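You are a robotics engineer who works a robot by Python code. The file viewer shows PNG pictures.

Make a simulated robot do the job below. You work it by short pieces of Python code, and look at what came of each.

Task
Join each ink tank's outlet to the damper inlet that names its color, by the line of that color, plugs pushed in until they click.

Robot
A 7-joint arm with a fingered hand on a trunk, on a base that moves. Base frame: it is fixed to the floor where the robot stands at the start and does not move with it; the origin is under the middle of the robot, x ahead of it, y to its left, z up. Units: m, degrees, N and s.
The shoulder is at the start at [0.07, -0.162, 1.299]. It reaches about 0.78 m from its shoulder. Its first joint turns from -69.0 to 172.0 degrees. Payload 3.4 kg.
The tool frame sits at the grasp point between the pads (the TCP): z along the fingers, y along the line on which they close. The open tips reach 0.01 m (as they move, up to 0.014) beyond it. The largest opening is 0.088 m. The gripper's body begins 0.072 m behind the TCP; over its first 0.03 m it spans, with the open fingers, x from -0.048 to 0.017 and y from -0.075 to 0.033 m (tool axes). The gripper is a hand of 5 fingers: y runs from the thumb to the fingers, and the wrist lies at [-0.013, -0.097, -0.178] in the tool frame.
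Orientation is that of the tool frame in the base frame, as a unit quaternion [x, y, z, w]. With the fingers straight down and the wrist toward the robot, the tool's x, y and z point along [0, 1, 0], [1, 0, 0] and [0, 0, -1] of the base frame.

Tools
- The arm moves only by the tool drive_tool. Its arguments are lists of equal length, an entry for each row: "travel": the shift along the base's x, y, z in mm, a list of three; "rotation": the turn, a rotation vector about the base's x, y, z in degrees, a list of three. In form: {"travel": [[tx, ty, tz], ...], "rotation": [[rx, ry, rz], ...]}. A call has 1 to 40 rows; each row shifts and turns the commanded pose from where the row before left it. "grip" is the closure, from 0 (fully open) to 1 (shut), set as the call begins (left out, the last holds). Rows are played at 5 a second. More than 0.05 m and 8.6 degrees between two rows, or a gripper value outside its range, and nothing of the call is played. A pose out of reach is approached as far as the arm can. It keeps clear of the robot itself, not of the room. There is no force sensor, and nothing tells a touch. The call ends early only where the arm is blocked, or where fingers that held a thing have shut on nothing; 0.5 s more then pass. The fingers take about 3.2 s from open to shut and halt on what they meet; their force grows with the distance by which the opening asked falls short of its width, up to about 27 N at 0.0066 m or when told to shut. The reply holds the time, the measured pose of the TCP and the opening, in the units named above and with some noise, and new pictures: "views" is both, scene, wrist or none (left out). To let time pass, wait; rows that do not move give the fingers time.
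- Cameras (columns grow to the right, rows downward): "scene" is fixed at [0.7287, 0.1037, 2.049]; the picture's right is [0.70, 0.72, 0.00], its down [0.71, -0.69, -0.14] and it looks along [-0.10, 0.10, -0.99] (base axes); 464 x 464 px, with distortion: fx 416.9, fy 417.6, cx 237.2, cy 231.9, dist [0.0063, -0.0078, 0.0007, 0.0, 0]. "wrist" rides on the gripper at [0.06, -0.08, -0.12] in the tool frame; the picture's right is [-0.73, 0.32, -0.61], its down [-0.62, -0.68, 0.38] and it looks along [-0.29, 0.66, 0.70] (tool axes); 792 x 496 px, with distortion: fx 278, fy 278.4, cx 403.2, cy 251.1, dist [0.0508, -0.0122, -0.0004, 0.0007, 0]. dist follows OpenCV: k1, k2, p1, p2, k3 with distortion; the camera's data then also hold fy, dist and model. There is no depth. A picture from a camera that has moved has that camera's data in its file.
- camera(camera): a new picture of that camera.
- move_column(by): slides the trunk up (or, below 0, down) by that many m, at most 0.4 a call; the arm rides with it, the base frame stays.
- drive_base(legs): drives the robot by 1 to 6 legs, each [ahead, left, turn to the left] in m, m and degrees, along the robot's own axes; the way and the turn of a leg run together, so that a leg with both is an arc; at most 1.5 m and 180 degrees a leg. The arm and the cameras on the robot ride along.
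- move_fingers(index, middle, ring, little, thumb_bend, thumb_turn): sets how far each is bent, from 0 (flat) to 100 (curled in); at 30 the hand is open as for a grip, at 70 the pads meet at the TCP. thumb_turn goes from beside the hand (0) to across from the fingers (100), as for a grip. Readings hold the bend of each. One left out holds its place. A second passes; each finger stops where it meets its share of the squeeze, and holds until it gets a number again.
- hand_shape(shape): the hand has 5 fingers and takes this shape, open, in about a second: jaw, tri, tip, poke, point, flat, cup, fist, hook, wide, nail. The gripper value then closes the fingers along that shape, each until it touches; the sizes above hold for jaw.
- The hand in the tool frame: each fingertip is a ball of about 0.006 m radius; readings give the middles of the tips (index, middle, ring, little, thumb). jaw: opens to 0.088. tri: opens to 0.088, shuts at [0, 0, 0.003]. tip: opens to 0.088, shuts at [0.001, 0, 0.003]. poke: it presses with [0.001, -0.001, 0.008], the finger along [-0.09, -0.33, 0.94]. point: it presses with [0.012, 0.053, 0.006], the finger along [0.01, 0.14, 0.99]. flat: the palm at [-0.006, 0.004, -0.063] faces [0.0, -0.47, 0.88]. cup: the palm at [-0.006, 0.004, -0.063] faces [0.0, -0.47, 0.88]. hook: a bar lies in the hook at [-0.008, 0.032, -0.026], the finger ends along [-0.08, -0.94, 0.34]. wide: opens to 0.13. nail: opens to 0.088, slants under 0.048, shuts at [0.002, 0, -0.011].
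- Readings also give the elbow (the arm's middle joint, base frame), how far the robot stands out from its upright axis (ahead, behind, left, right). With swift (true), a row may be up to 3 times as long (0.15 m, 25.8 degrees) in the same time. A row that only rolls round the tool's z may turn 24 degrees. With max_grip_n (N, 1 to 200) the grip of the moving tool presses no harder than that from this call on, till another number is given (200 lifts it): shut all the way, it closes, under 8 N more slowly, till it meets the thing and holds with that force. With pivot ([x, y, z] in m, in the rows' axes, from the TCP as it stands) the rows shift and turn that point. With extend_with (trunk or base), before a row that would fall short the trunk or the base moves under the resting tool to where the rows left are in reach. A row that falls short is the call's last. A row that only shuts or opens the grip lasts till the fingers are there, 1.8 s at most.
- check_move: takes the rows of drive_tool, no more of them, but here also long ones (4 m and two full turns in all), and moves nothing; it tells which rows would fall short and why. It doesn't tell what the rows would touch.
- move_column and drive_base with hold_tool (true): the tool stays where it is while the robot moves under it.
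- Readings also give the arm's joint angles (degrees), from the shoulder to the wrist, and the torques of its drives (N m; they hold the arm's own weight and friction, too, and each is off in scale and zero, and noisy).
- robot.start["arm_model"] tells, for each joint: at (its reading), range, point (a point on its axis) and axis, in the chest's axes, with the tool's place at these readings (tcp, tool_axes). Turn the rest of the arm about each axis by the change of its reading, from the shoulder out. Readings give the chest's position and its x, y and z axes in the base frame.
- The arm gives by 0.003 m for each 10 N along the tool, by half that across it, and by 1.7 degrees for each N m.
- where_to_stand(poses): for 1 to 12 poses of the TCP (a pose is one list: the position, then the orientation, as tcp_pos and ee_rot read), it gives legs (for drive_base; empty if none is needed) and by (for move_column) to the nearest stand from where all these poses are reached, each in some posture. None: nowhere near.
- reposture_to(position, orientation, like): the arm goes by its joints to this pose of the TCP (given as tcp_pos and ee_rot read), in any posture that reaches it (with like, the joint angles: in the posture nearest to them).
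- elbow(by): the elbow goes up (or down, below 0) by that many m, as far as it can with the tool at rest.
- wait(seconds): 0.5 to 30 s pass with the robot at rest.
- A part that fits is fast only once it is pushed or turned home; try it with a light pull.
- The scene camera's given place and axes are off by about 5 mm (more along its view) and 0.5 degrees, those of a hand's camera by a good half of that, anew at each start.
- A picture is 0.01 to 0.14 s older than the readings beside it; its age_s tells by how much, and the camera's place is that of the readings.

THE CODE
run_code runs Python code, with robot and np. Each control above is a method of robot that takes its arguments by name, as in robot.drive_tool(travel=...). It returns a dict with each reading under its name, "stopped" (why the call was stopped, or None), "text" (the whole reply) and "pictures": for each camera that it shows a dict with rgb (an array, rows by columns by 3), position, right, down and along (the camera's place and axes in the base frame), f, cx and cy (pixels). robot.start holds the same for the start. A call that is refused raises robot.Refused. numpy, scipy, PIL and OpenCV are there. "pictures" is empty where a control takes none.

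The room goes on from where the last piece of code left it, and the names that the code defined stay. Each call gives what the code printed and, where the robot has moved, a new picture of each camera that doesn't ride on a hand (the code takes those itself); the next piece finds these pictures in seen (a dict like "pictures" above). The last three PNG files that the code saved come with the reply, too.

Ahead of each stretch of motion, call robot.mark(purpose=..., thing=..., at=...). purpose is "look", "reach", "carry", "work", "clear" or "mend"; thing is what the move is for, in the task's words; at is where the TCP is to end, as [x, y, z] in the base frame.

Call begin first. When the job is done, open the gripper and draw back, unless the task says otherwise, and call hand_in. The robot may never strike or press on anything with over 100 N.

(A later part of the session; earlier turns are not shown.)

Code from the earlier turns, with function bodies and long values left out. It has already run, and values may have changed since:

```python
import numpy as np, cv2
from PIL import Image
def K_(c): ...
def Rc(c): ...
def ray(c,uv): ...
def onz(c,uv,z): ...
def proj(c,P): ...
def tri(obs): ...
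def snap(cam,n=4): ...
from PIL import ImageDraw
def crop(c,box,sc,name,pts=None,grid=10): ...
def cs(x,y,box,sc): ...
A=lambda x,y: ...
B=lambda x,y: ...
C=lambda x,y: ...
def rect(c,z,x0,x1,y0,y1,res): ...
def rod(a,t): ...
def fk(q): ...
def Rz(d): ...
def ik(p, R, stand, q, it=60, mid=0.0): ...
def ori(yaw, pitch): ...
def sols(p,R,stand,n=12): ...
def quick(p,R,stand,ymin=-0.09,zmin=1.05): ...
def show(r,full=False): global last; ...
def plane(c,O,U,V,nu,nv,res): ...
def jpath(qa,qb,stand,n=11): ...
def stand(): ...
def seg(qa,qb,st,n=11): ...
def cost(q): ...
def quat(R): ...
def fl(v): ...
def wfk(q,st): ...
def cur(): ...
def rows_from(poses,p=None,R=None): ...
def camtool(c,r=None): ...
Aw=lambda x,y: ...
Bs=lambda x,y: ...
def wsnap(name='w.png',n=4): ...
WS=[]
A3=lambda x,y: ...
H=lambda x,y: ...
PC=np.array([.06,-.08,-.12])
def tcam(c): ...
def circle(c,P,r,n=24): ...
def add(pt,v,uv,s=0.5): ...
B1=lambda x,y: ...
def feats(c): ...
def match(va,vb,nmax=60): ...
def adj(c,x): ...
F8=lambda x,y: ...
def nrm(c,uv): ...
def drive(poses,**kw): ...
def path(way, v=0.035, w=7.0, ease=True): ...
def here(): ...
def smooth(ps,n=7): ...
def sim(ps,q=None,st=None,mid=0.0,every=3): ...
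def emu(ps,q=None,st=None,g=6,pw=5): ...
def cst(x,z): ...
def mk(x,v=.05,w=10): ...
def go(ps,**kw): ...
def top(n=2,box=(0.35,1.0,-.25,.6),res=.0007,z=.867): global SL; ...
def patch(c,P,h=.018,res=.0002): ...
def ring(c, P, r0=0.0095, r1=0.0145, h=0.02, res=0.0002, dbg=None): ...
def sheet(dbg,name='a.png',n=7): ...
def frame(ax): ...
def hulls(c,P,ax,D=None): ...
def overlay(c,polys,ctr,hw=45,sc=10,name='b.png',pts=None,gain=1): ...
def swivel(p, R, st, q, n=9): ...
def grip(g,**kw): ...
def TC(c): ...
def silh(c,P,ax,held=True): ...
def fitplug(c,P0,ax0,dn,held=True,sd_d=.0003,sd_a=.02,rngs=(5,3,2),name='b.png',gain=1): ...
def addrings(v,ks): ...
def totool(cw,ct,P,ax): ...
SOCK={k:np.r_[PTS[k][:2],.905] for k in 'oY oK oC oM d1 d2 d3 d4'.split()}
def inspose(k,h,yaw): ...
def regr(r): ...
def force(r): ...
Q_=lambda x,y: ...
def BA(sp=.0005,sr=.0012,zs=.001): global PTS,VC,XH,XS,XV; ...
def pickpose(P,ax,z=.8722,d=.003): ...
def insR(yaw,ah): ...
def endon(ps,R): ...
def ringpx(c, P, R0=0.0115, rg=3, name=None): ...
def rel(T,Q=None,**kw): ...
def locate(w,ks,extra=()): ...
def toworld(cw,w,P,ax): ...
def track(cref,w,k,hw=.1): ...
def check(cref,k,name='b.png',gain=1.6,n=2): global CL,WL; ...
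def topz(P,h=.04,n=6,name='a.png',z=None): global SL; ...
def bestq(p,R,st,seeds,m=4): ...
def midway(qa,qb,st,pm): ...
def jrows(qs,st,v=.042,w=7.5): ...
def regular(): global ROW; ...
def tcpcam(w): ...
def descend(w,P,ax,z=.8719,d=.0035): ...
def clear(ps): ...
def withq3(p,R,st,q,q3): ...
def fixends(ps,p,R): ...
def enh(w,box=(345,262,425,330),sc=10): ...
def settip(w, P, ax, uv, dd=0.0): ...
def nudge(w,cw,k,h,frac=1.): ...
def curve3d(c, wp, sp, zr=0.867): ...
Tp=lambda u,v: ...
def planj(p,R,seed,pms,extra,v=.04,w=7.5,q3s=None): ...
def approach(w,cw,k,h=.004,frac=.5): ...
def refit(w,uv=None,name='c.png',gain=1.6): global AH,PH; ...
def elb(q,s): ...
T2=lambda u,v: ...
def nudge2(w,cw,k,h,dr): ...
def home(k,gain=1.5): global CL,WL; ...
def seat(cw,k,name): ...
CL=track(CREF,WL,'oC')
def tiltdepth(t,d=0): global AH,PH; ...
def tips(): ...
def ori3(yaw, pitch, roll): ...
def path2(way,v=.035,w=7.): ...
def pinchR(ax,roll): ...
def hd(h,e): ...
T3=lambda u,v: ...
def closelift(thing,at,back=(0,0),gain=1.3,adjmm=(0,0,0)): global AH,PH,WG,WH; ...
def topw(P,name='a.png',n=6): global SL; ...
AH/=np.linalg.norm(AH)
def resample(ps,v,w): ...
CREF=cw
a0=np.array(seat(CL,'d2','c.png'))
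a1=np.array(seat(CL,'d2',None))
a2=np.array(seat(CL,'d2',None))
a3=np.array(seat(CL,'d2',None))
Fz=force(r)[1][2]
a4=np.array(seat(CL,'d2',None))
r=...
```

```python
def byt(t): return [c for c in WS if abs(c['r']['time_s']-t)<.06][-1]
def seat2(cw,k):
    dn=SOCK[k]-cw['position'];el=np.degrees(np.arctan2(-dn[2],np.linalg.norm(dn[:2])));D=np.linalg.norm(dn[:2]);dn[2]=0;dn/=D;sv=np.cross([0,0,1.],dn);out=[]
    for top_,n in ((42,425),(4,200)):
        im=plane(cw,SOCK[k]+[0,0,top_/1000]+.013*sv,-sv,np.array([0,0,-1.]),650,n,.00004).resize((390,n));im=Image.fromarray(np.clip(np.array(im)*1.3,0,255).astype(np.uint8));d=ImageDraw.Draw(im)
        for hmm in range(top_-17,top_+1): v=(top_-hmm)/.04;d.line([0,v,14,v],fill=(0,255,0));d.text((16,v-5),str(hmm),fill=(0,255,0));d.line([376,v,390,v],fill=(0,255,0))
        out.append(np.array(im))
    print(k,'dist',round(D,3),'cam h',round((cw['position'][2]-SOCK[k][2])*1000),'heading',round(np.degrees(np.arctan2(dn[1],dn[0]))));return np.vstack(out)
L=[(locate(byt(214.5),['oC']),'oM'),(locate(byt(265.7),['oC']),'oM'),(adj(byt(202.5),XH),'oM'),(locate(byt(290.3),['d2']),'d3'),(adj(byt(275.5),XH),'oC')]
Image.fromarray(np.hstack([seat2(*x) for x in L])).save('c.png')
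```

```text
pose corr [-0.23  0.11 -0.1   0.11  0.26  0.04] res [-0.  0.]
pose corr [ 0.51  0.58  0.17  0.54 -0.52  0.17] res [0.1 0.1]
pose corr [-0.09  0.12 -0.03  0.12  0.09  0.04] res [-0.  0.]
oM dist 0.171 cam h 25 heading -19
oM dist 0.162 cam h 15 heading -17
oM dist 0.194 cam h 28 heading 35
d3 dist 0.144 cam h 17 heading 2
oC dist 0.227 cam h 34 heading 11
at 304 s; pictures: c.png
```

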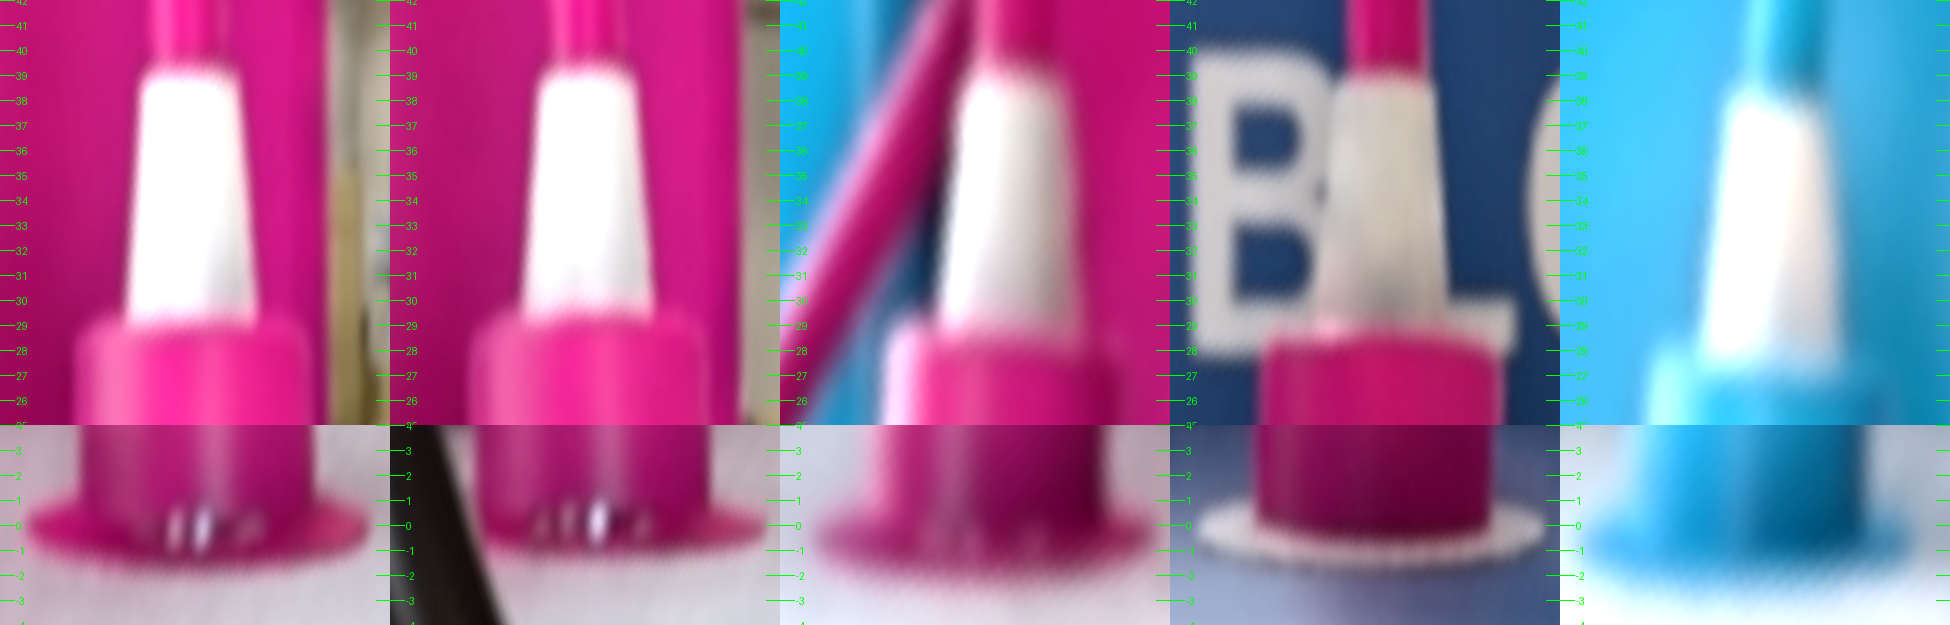

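```python
R=ori(97,-76);pt=SOCK['oM']+[.0005,0,.0205]-R@[0,-.001,.003];print(pt,pt+R@PC)
robot.mark(purpose='mend',thing='magenta line plug at the tank outlet, to press it fully home',at=fl(pt))
h=here();pre=pt+[-.022,-.003,.007]
ps=path([h,(.68,.085,.945,93,-74),(.68,.17,.94,96,-76),(.71,.213,.937,97,-76),(*pre,97,-76)],v=.028)
r=go(ps,grip=.72);w=wsnap();topw(SOCK['oM'],n=3)
CREF=locate(byt(186.4),['oM','oC']);CREF=track(CREF,byt(194.3),'oM');WL=w;CL=track(CREF,w,'oM');tips();print(toworld(CL,WL,np.zeros(3),AH)[0]);a0=np.array(seat(CL,'oM','c.png'))
```

```text
[0.7604 0.2238 0.9267] [0.6402 0.1284 0.8975]
{'stopped': None, 'time_s': 306.4, 'tcp_pos': [0.7395, 0.2215, 0.9318], 'finger_gap': 0.0265, 'joint angles': [-22.8, 58.3, -33.2, 78.1, -84.4, -52.1, 76.8], 'elbow': [0.5287, -0.0131, 1.2152], 'chest position': [0.1426, 0.1343, 1.3866]}
pose corr [-0.69 -0.09  0.18  0.48  0.74 -0.1 ] res [-0.  -0.3 -0.1  0.3]
track n 19 corr [-0.41 -0.06  0.27  0.61  0.37 -0.05] med res 0.13
track n 43 corr [-0.15 -0.17 -0.56 -0.62 -0.09 -0.1 ] med res 0.05
[0.7378 0.2398 0.9255]
[0.7411 0.2416 0.9408]
[0.7431 0.2035 0.9325]
[0.7388 0.2231 0.9333]
at 307 s; pictures: scene, w.png, a.png, c.png
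```

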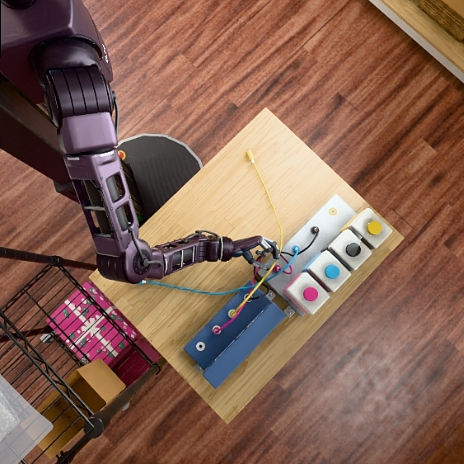

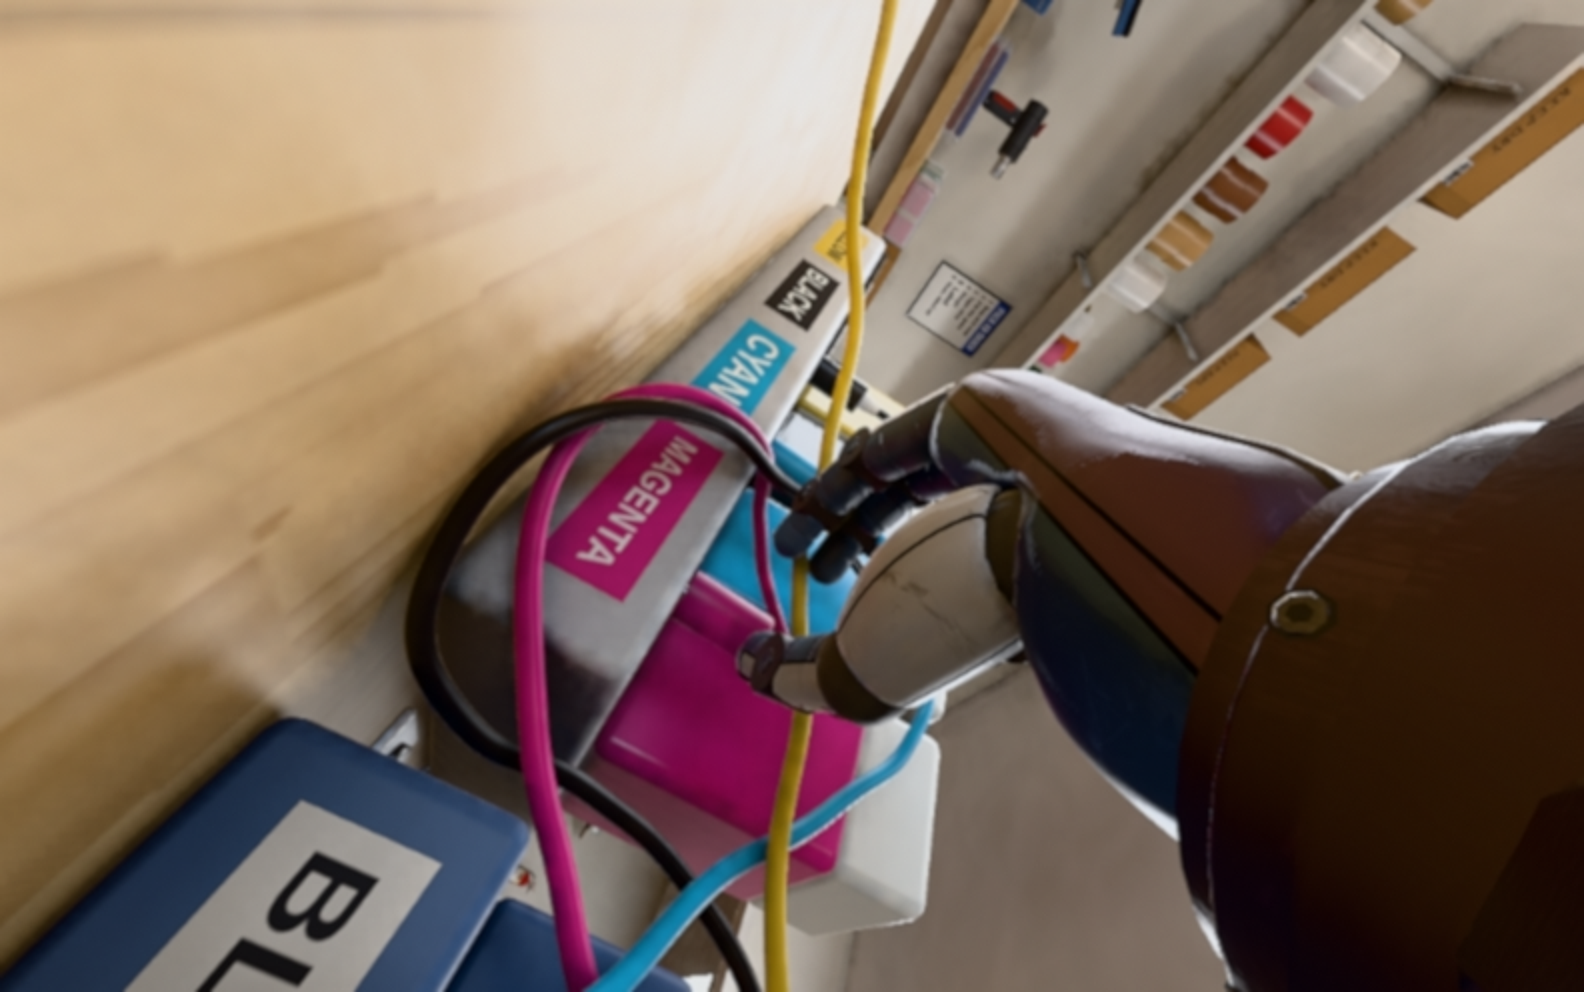

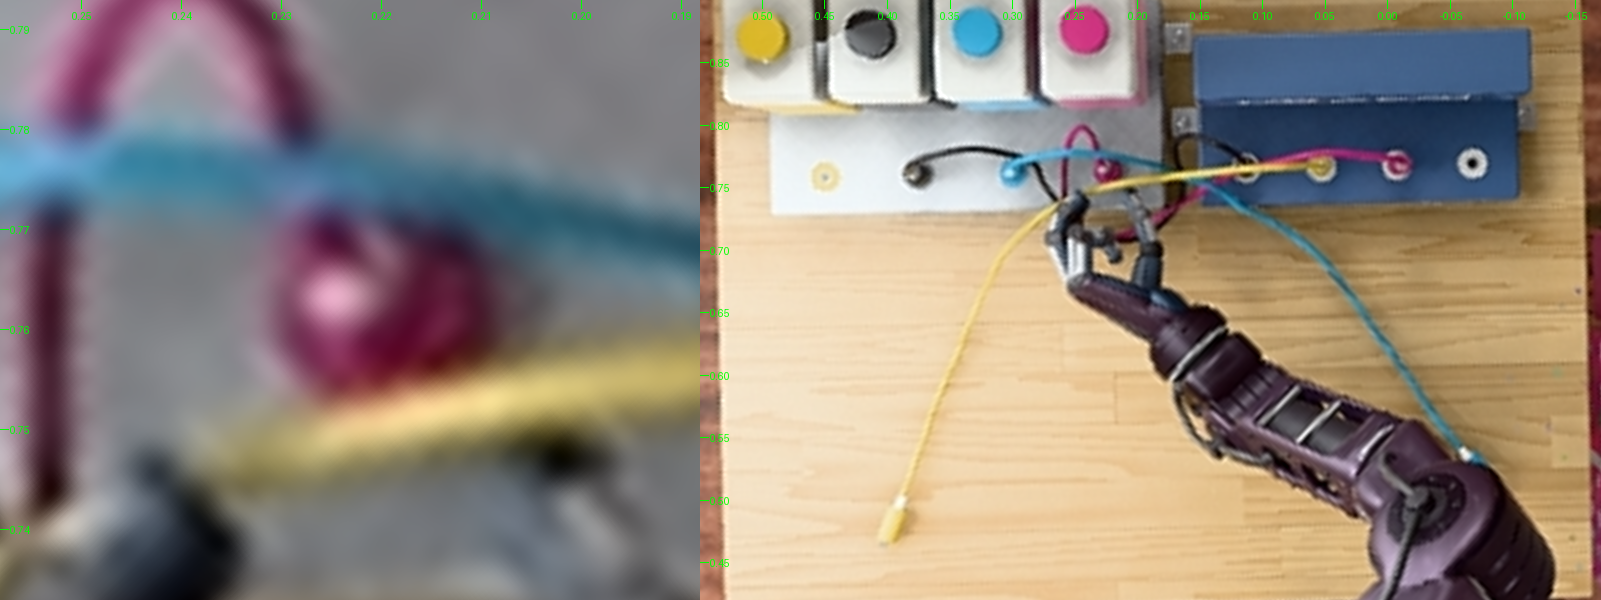

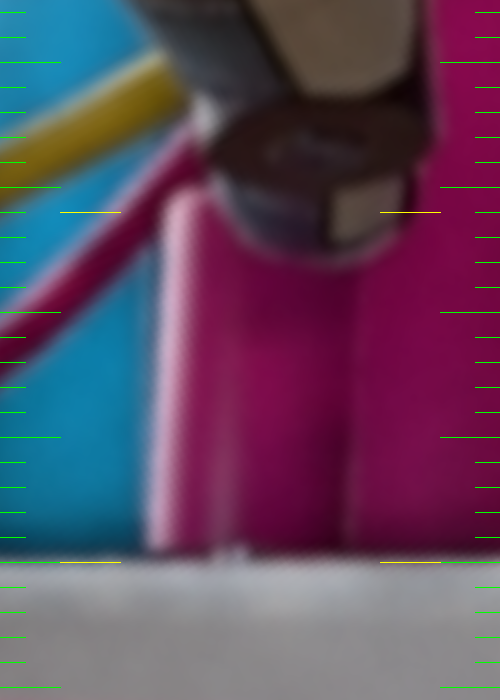

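```python
t=toworld(CL,WL,np.zeros(3),AH)[0];D=(pt-t)*1000;print(D)
r=rel([[2,-4,D[2]*.7],[8,0,D[2]*.3],[D[0]-13,D[1]+3,0],[3,1,0]])
WL=wsnap();CL=track(CREF,WL,'oM');tips();print(toworld(CL,WL,np.zeros(3),AH)[0]);a1=np.array(seat(CL,'oM','c.png'));topw(SOCK['oM'],n=3)
```

```text
[21.6152  0.6541 -6.6063]
{'stopped': None, 'time_s': 307.9, 'tcp_pos': [0.7595, 0.2219, 0.9253], 'finger_gap': 0.0259, 'joint angles': [-19.1, 57.4, -34.6, 71.2, -88.3, -50.0, 82.8], 'elbow': [0.5309, -0.0052, 1.2121], 'chest position': [0.1404, 0.1332, 1.3878]}
F [-2.9  0.5  1.2]
track n 42 corr [-0.08 -0.27 -0.6  -0.86 -0.38 -0.2 ] med res 0.09
[0.7598 0.2395 0.9193]
[0.7626 0.2412 0.9337]
[0.7641 0.2021 0.9257]
[0.7597 0.2217 0.9265]
at 308 s; pictures: scene, w.png, c.png, a.png
```

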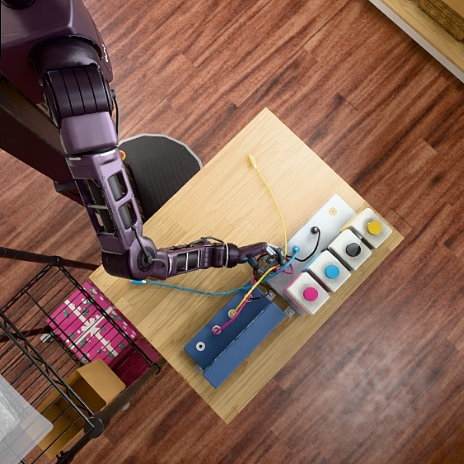

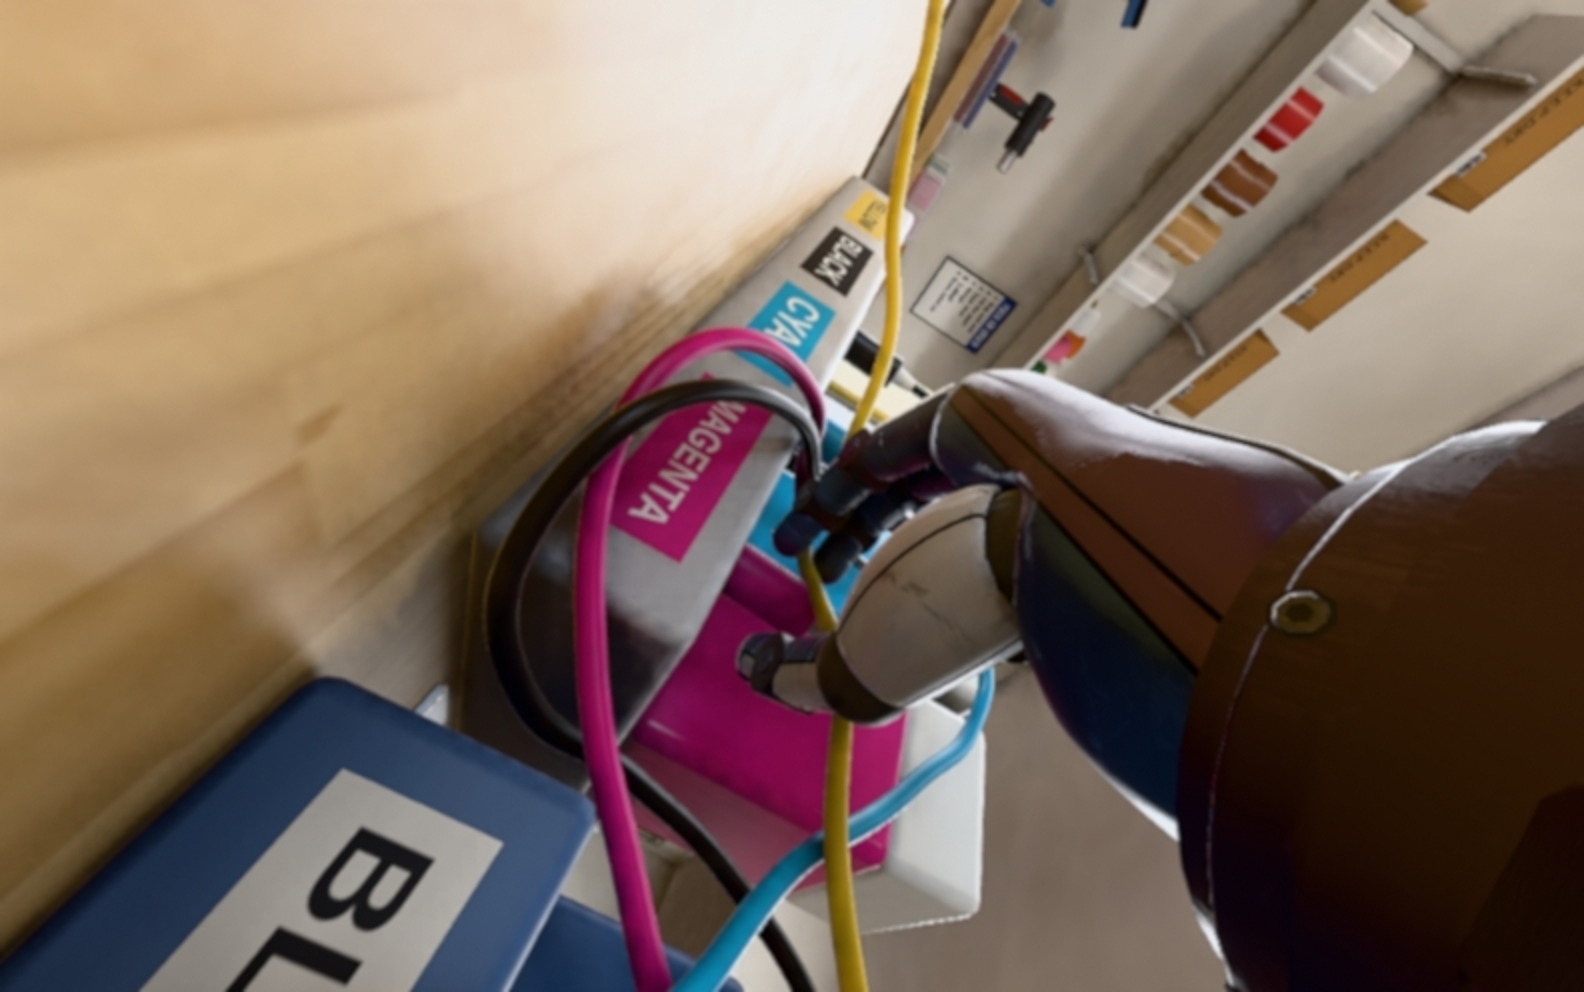

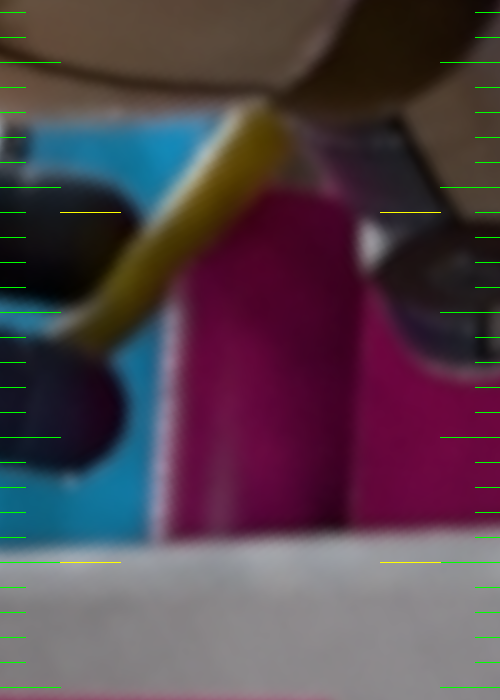

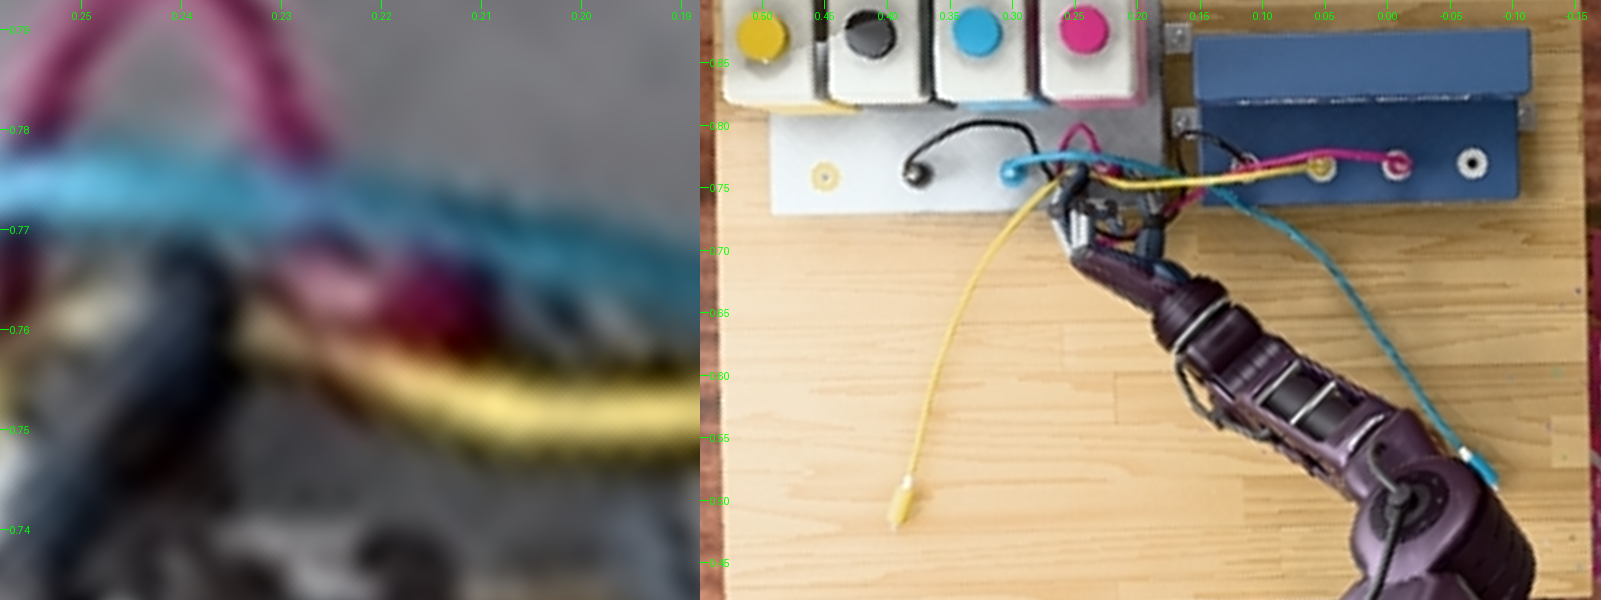

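```python
robot.mark(purpose='work',thing='magenta line plug, pressed fully home in the tank outlet',at=fl(pt+[0,0,-.004]))
r=rel([[.8,1.8,.5]],grip=1.0,max_grip_n=15);r=grip(1.0)
WL=wsnap(None,2);CL=track(CREF,WL,'oM');a2=np.array(seat(CL,'oM',None))
r=rel([[0,0,-3.5],[0,0,-3.5]]);WL=wsnap(None,2);CL=track(CREF,WL,'oM');tips();a3=np.array(seat(CL,'oM',None))
Image.fromarray(np.clip(np.hstack([a1,a2,a3])*1.5,0,255).astype(np.uint8)).save('c.png')
```

```text
{'stopped': None, 'time_s': 308.7, 'tcp_pos': [0.7596, 0.224, 0.9262], 'finger_gap': 0.0085, 'joint angles': [-18.7, 57.3, -34.6, 71.2, -88.2, -49.6, 82.4], 'elbow': [0.5301, -0.0021, 1.2103], 'chest position': [0.1402, 0.1335, 1.3878]}
F [-4.4  1.1  1.5]
{'stopped': None, 'time_s': 309.7, 'tcp_pos': [0.7599, 0.2226, 0.9269], 'finger_gap': 0.0084, 'joint angles': [-18.7, 57.3, -34.6, 71.1, -88.2, -49.6, 82.6], 'elbow': [0.5301, -0.0021, 1.2103], 'chest position': [0.1401, 0.1335, 1.3878]}
[[0.0074, 0.0095, 0.0046], [-0.0075, 0.0095, 0.0033], [-0.0201, -0.0064, -0.0506], [-0.0298, -0.007, -0.0544], [0.0002, -0.0129, 0.0018]] [1.12, 11.68, 4.0, 0.15, 0.29, -0.62, -0.14]
track n 45 corr [-0.51 -0.77  0.06 -0.98  0.01 -0.1 ] med res 0.08
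{'stopped': None, 'time_s': 310.6, 'tcp_pos': [0.7594, 0.2249, 0.9238], 'finger_gap': 0.0069, 'joint angles': [-17.6, 56.3, -35.2, 69.4, -89.6, -49.9, 83.7], 'elbow': [0.5264, 0.0043, 1.2043], 'chest position': [0.1401, 0.1347, 1.3878]}
F [-3.8  3.3 11.6]
track n 44 corr [ 0.69  1.12 -0.24  0.09  0.22  0.66] med res 0.11
[0.7607 0.233  0.9149]
[0.7631 0.2355 0.9308]
[0.7639 0.2126 0.9255]
at 311 s; pictures: scene, c.png
```

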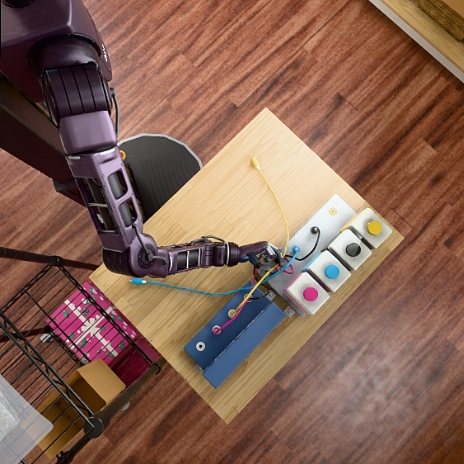

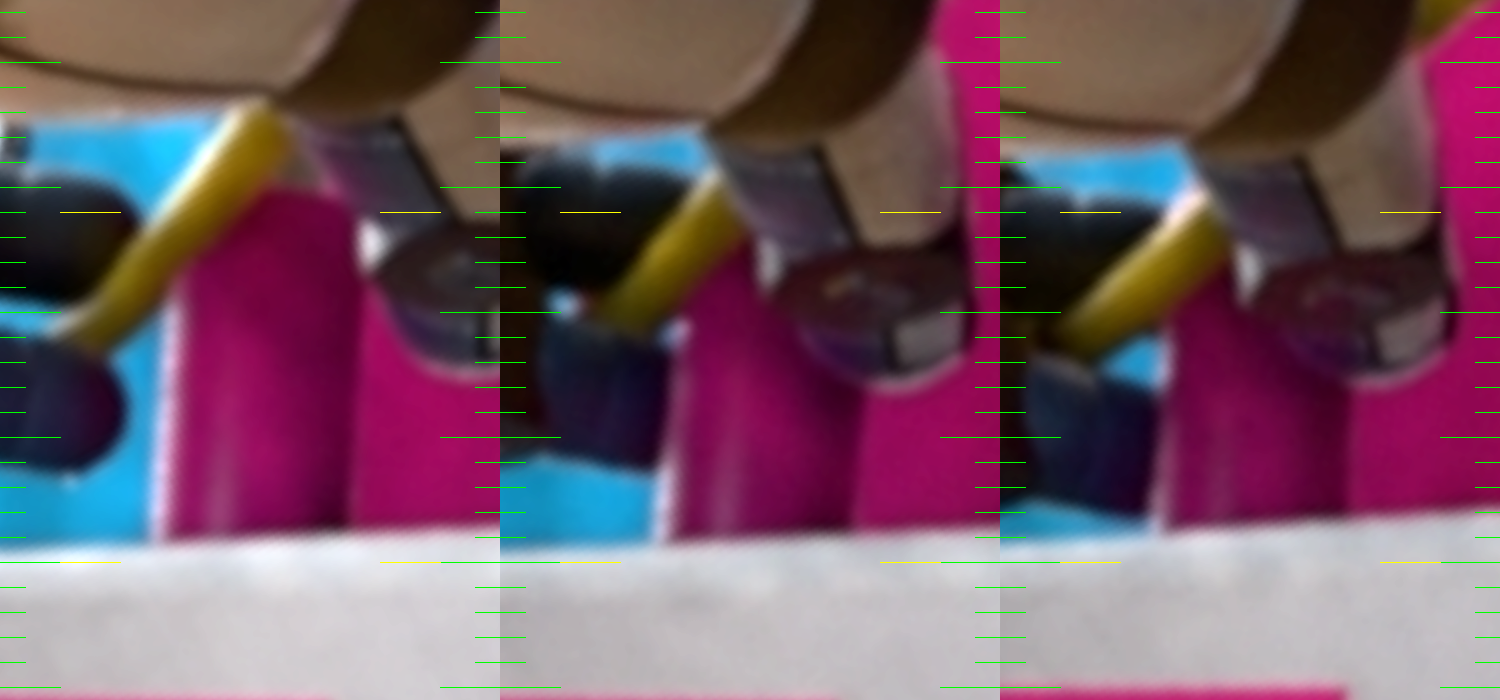

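```python
r=rel([[0,.6,-2],[0,.4,-1.8]],grip=1.0,max_grip_n=19);WL=wsnap(None,2);CL=track(CREF,WL,'oM');tips();a4=np.array(seat(CL,'oM',None))
r=rel([[0,0,5],[0,0,5],[0,0,3]]);WL=wsnap(None,2);CL=track(CREF,WL,'oM');tips();a5=np.array(seat(CL,'oM',None))
Image.fromarray(np.clip(np.hstack([a3,a4,a5])*1.5,0,255).astype(np.uint8)).save('c.png')
```

```text
{'stopped': None, 'time_s': 311.7, 'tcp_pos': [0.7579, 0.2263, 0.9222], 'finger_gap': 0.0051, 'joint angles': [-16.8, 55.7, -35.5, 68.2, -90.4, -49.9, 84.4], 'elbow': [0.5262, 0.0032, 1.2029], 'chest position': [0.1386, 0.1349, 1.3876]}
F [-6.2  6.8 16. ]
track n 34 corr [-0.52  0.41 -0.16 -0.42 -0.56 -0.43] med res 0.08
[0.7585 0.2334 0.9108]
[0.763  0.2356 0.932 ]
[0.7629 0.2134 0.9253]
{'stopped': None, 'time_s': 313.5, 'tcp_pos': [0.7585, 0.2229, 0.928], 'finger_gap': 0.0051, 'joint angles': [-19.1, 57.6, -34.4, 72.0, -87.5, -49.4, 81.9], 'elbow': [0.5305, 0.001, 1.2114], 'chest position': [0.143, 0.1346, 1.387]}
F [-6.   0.  -3.2]
track n 43 corr [-0.82  0.58 -0.38 -1.29  0.64  0.85] med res 0.06
[0.7619 0.2316 0.9254]
[0.7644 0.2305 0.9382]
[0.7641 0.2107 0.9262]
at 314 s; pictures: scene, c.png
```

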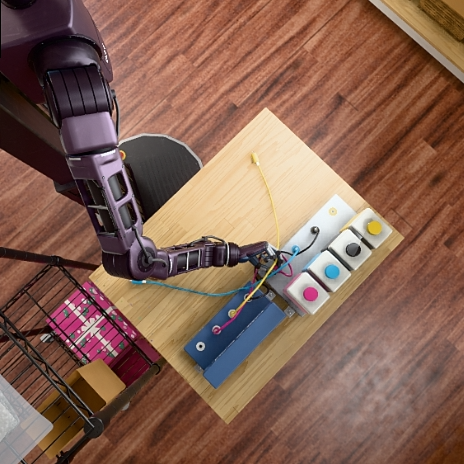

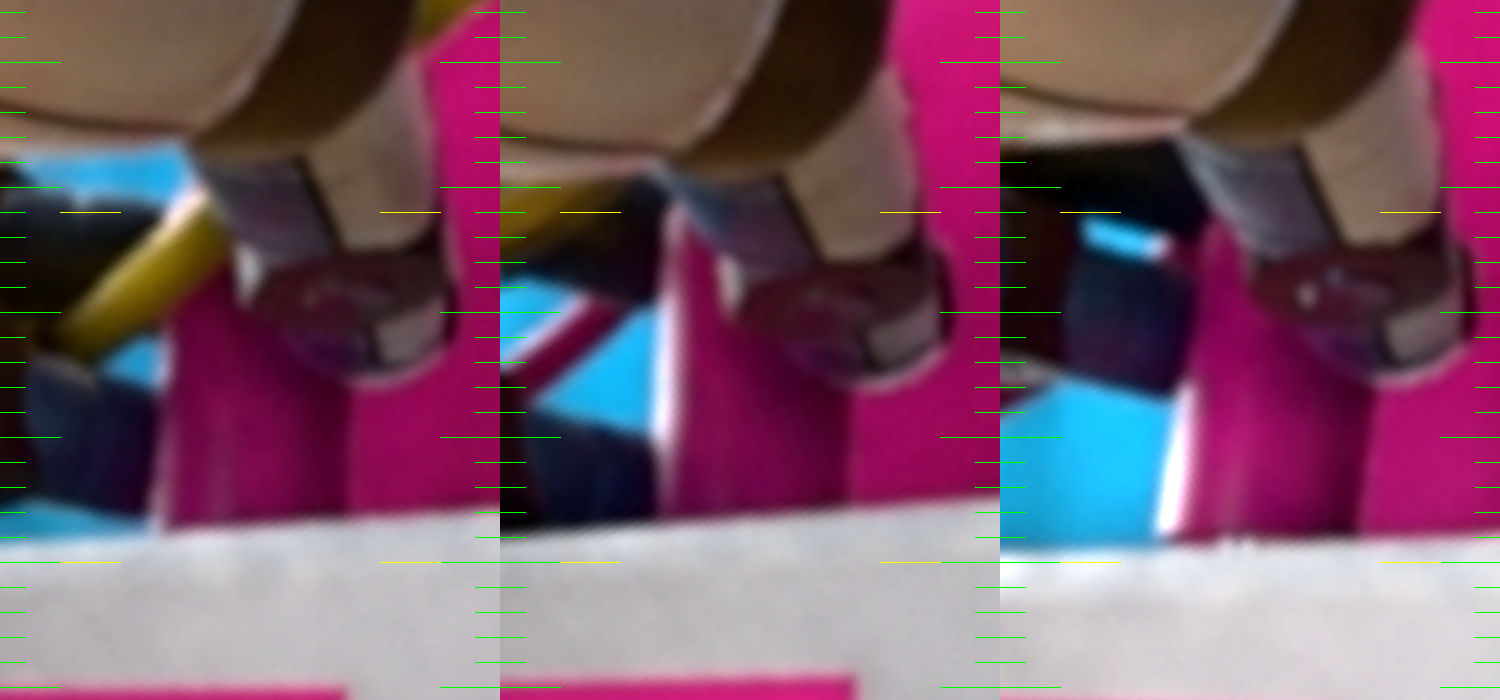

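```python
r=rel([[0,.5,-4],[0,0,-3.5],[0,0,-3]]);WL=wsnap(None,2);CL=track(CREF,WL,'oM');tips();a6=np.array(seat(CL,'oM',None))
Image.fromarray(np.clip(np.hstack([a4,a5,a6])*1.5,0,255).astype(np.uint8)).save('c.png')
```

```text
{'stopped': None, 'time_s': 314.5, 'tcp_pos': [0.7601, 0.2247, 0.9244], 'finger_gap': 0.0051, 'joint angles': [-17.2, 56.1, -35.3, 68.7, -90.0, -49.7, 83.8], 'elbow': [0.5276, 0.0003, 1.2029], 'chest position': [0.1367, 0.1352, 1.3876]}
F [-6.7  1.8 14.7]
track n 42 corr [ 0.53  1.85  0.28 -0.39  0.05  0.97] med res 0.06
[0.762  0.2324 0.9233]
[0.7635 0.2317 0.9365]
[0.7656 0.2115 0.9258]
at 315 s; pictures: scene, c.png
```

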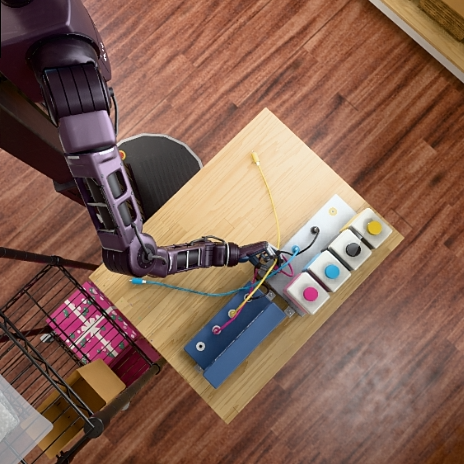

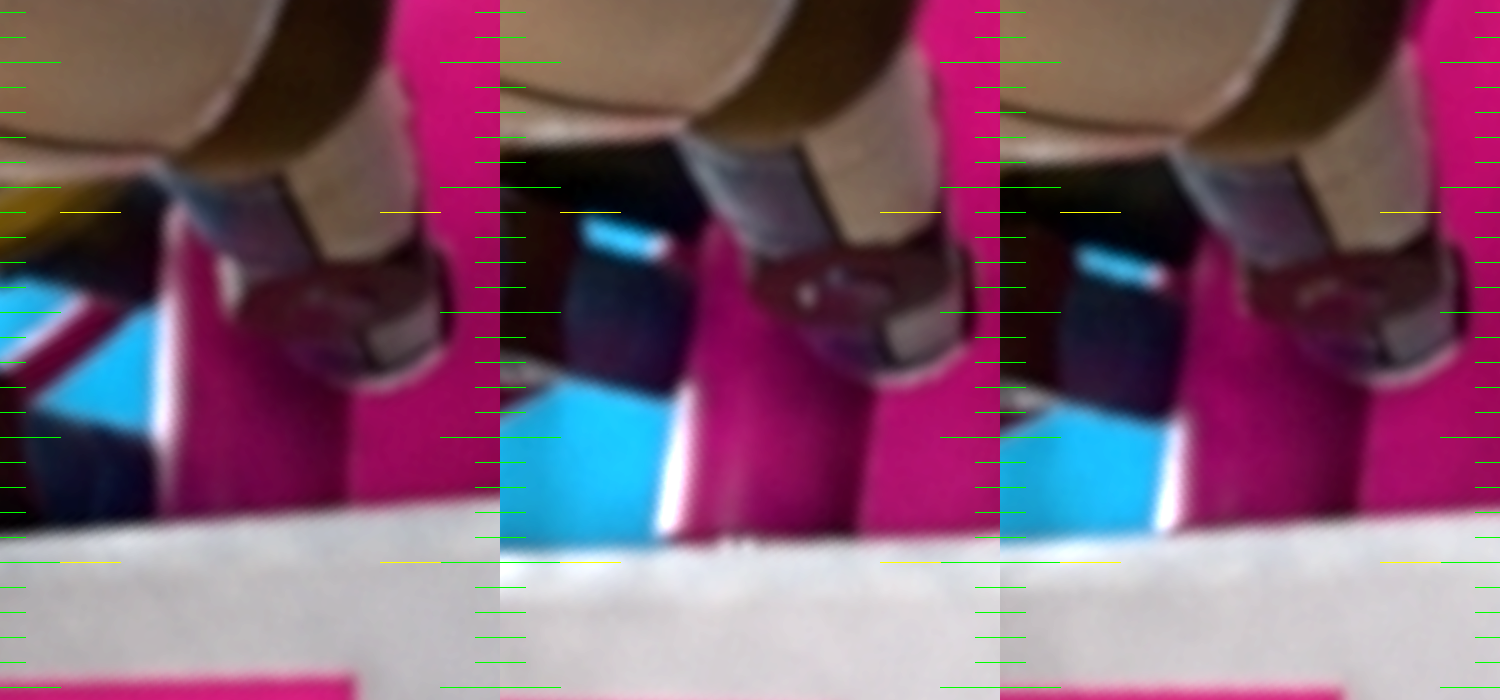

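```python
w=wsnap()
print(here())
try: print(force())
except Exception as e: print(e)
```

```text
(np.float64(0.7601), np.float64(0.2247), np.float64(0.9244), np.float64(97.09072920438709), np.float64(-76.66206543541355))
force() missing 1 required positional argument: 'r'
at 315 s; pictures: w.png
```

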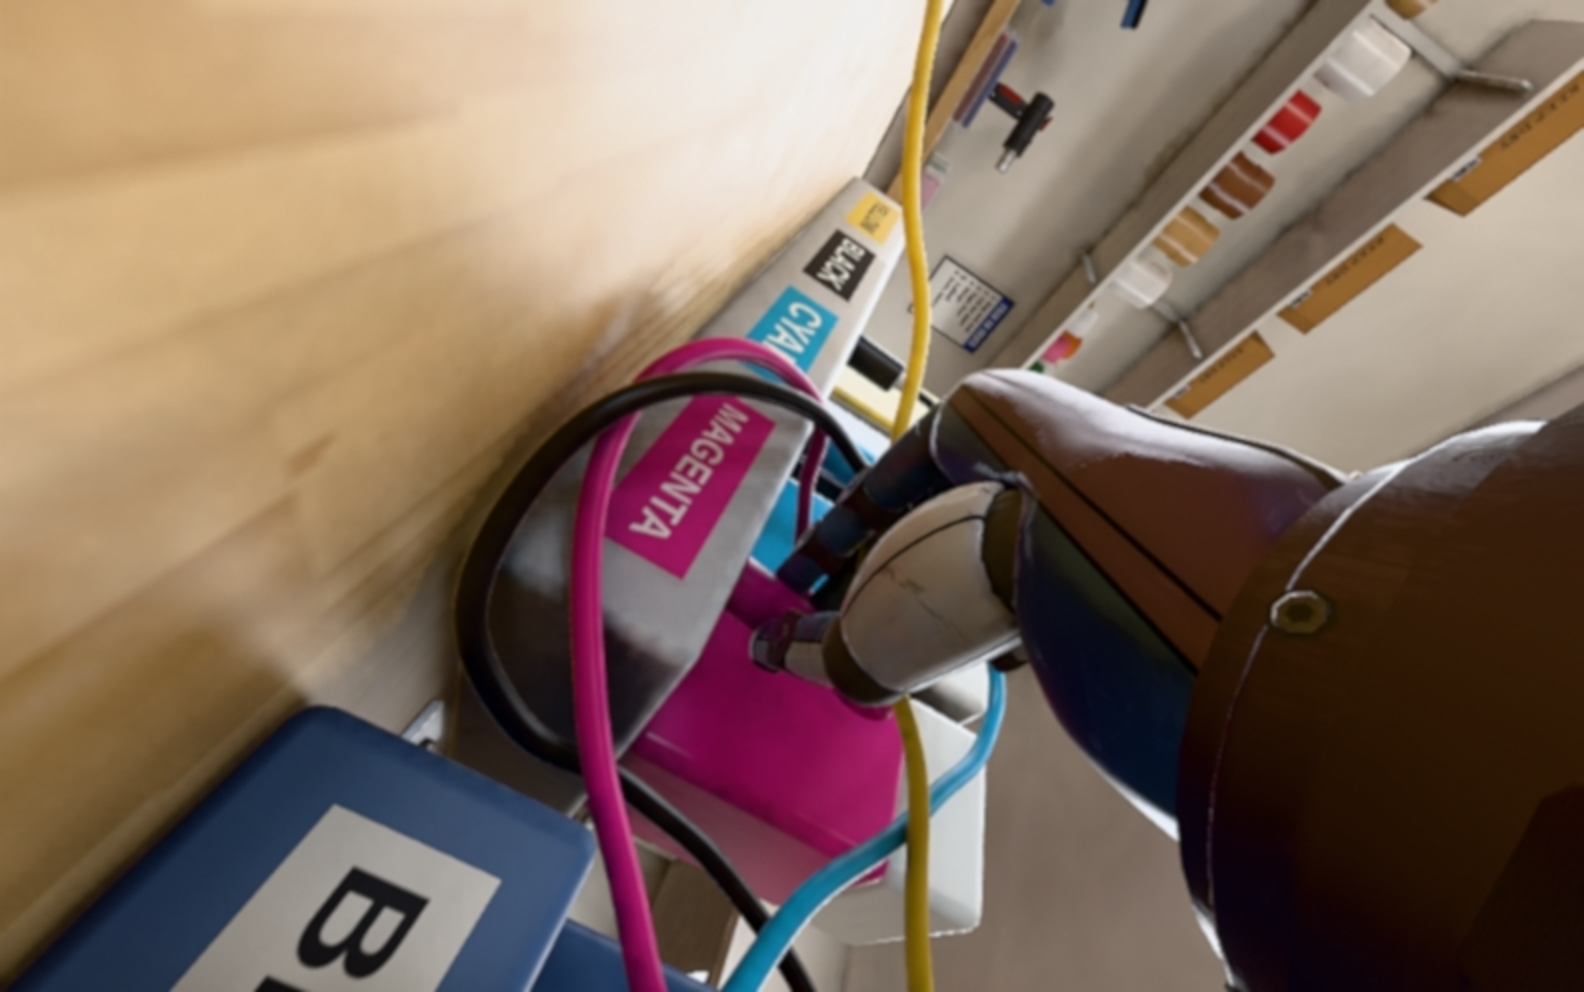

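```python
c=top()
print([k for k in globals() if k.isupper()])
print(type(c))
import dis
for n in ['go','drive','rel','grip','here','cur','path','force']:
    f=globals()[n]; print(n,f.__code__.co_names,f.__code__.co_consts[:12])
```

```text
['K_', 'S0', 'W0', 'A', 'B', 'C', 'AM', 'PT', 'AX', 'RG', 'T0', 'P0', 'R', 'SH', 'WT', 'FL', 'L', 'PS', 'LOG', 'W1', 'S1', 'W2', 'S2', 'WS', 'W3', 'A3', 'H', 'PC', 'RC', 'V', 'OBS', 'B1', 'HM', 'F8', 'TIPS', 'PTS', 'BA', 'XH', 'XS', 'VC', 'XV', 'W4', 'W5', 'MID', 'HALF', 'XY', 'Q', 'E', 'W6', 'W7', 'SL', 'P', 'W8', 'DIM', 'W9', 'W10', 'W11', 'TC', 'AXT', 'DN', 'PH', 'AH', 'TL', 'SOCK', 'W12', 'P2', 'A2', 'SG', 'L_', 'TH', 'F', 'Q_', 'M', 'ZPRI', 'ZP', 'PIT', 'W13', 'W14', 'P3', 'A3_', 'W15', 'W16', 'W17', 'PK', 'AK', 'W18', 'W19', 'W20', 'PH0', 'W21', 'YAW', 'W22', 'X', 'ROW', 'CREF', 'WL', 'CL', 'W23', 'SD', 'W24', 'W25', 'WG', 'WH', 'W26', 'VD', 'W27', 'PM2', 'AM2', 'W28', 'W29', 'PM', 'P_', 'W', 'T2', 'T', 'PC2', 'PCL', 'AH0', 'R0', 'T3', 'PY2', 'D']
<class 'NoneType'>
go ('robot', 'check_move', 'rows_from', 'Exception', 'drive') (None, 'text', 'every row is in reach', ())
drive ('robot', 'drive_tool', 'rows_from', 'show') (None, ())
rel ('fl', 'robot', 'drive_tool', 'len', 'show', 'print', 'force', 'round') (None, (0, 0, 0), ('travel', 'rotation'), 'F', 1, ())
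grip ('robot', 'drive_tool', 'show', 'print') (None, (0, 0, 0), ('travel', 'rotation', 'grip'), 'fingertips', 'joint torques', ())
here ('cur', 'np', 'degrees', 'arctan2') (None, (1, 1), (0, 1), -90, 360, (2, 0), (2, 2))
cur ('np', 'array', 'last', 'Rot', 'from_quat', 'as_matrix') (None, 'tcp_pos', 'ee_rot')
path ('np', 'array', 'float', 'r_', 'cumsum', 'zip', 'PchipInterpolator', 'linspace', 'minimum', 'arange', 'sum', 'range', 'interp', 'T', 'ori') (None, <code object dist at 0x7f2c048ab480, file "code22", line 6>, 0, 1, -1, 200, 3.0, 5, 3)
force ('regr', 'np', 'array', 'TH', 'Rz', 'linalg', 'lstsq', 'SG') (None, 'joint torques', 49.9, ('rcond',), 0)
at 315 s; pictures: a.png
```

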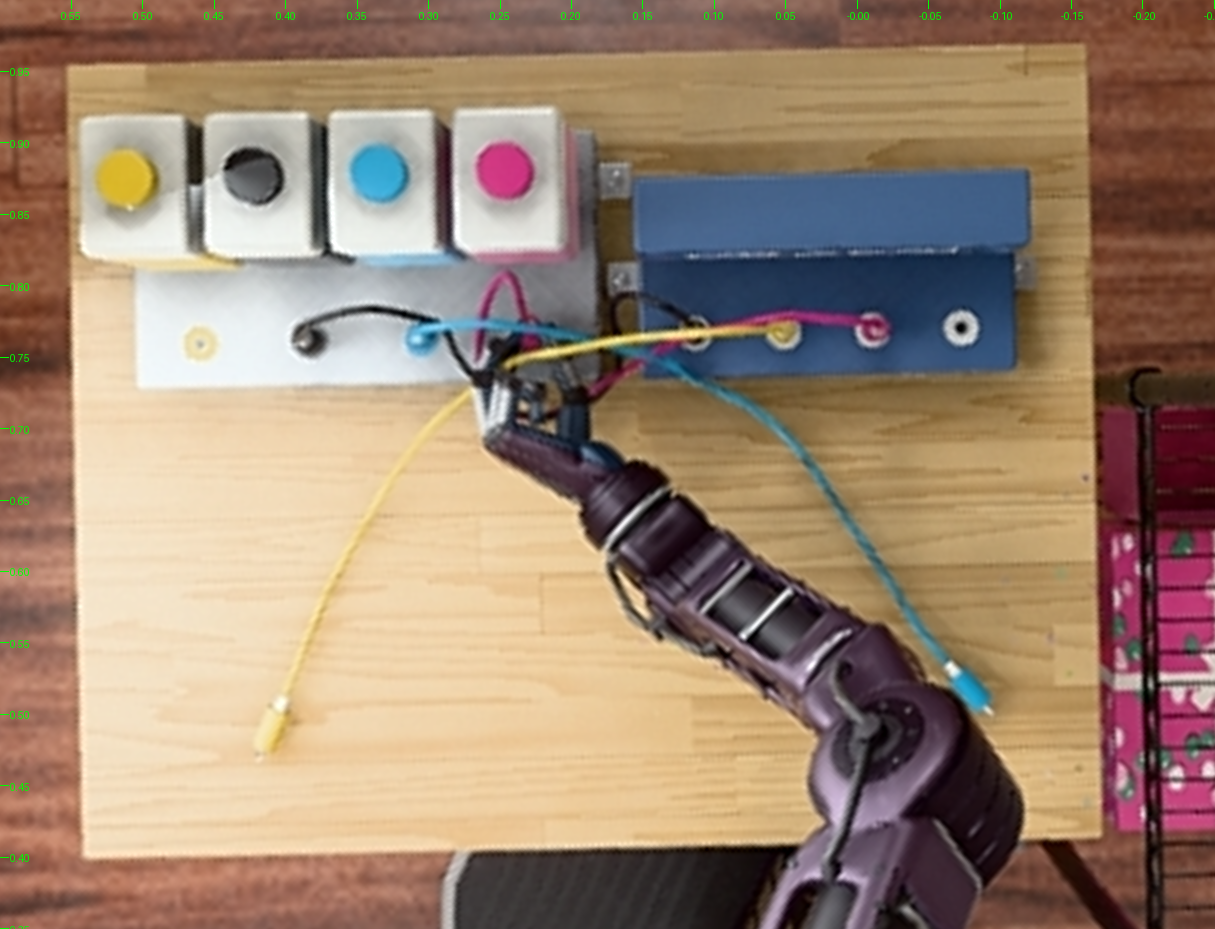

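```python
robot.mark(purpose='clear',thing='magenta line plug at the magenta tank outlet',at=[0.69,0.19,0.945])
r=rel([[0,1.0,2.2],[0,1.0,2.3]])
r=grip(.70,max_grip_n=15)
print(here())
w=wsnap()
top()
```

```text
{'stopped': None, 'time_s': 315.2, 'tcp_pos': [0.7586, 0.2249, 0.924], 'finger_gap': 0.0051, 'joint angles': [-17.7, 56.5, -34.8, 70.1, -88.8, -49.3, 82.6], 'elbow': [0.5297, 0.0022, 1.2051], 'chest position': [0.1403, 0.1328, 1.3872]}
F [-7.9 -1.4  8.4]
{'stopped': None, 'time_s': 316.5, 'tcp_pos': [0.7615, 0.2264, 0.9211], 'finger_gap': 0.0267, 'joint angles': [-17.5, 56.4, -34.9, 69.7, -89.0, -49.1, 82.9], 'elbow': [0.5284, -0.0004, 1.2046], 'chest position': [0.1434, 0.133, 1.3881]}
[[0.0079, 0.0189, 0.0029], [-0.0071, 0.0204, 0.0027], [-0.021, -0.0064, -0.0464], [-0.0312, -0.0071, -0.0524], [-0.0002, -0.0202, 0.0026]] [1.84, 10.51, 3.42, 1.5, -0.14, -0.6, -0.1]
(np.float64(0.7615), np.float64(0.2264), np.float64(0.9211), np.float64(97.20065539073057), np.float64(-76.0759313772292))
at 317 s; pictures: scene, w.png, a.png
```

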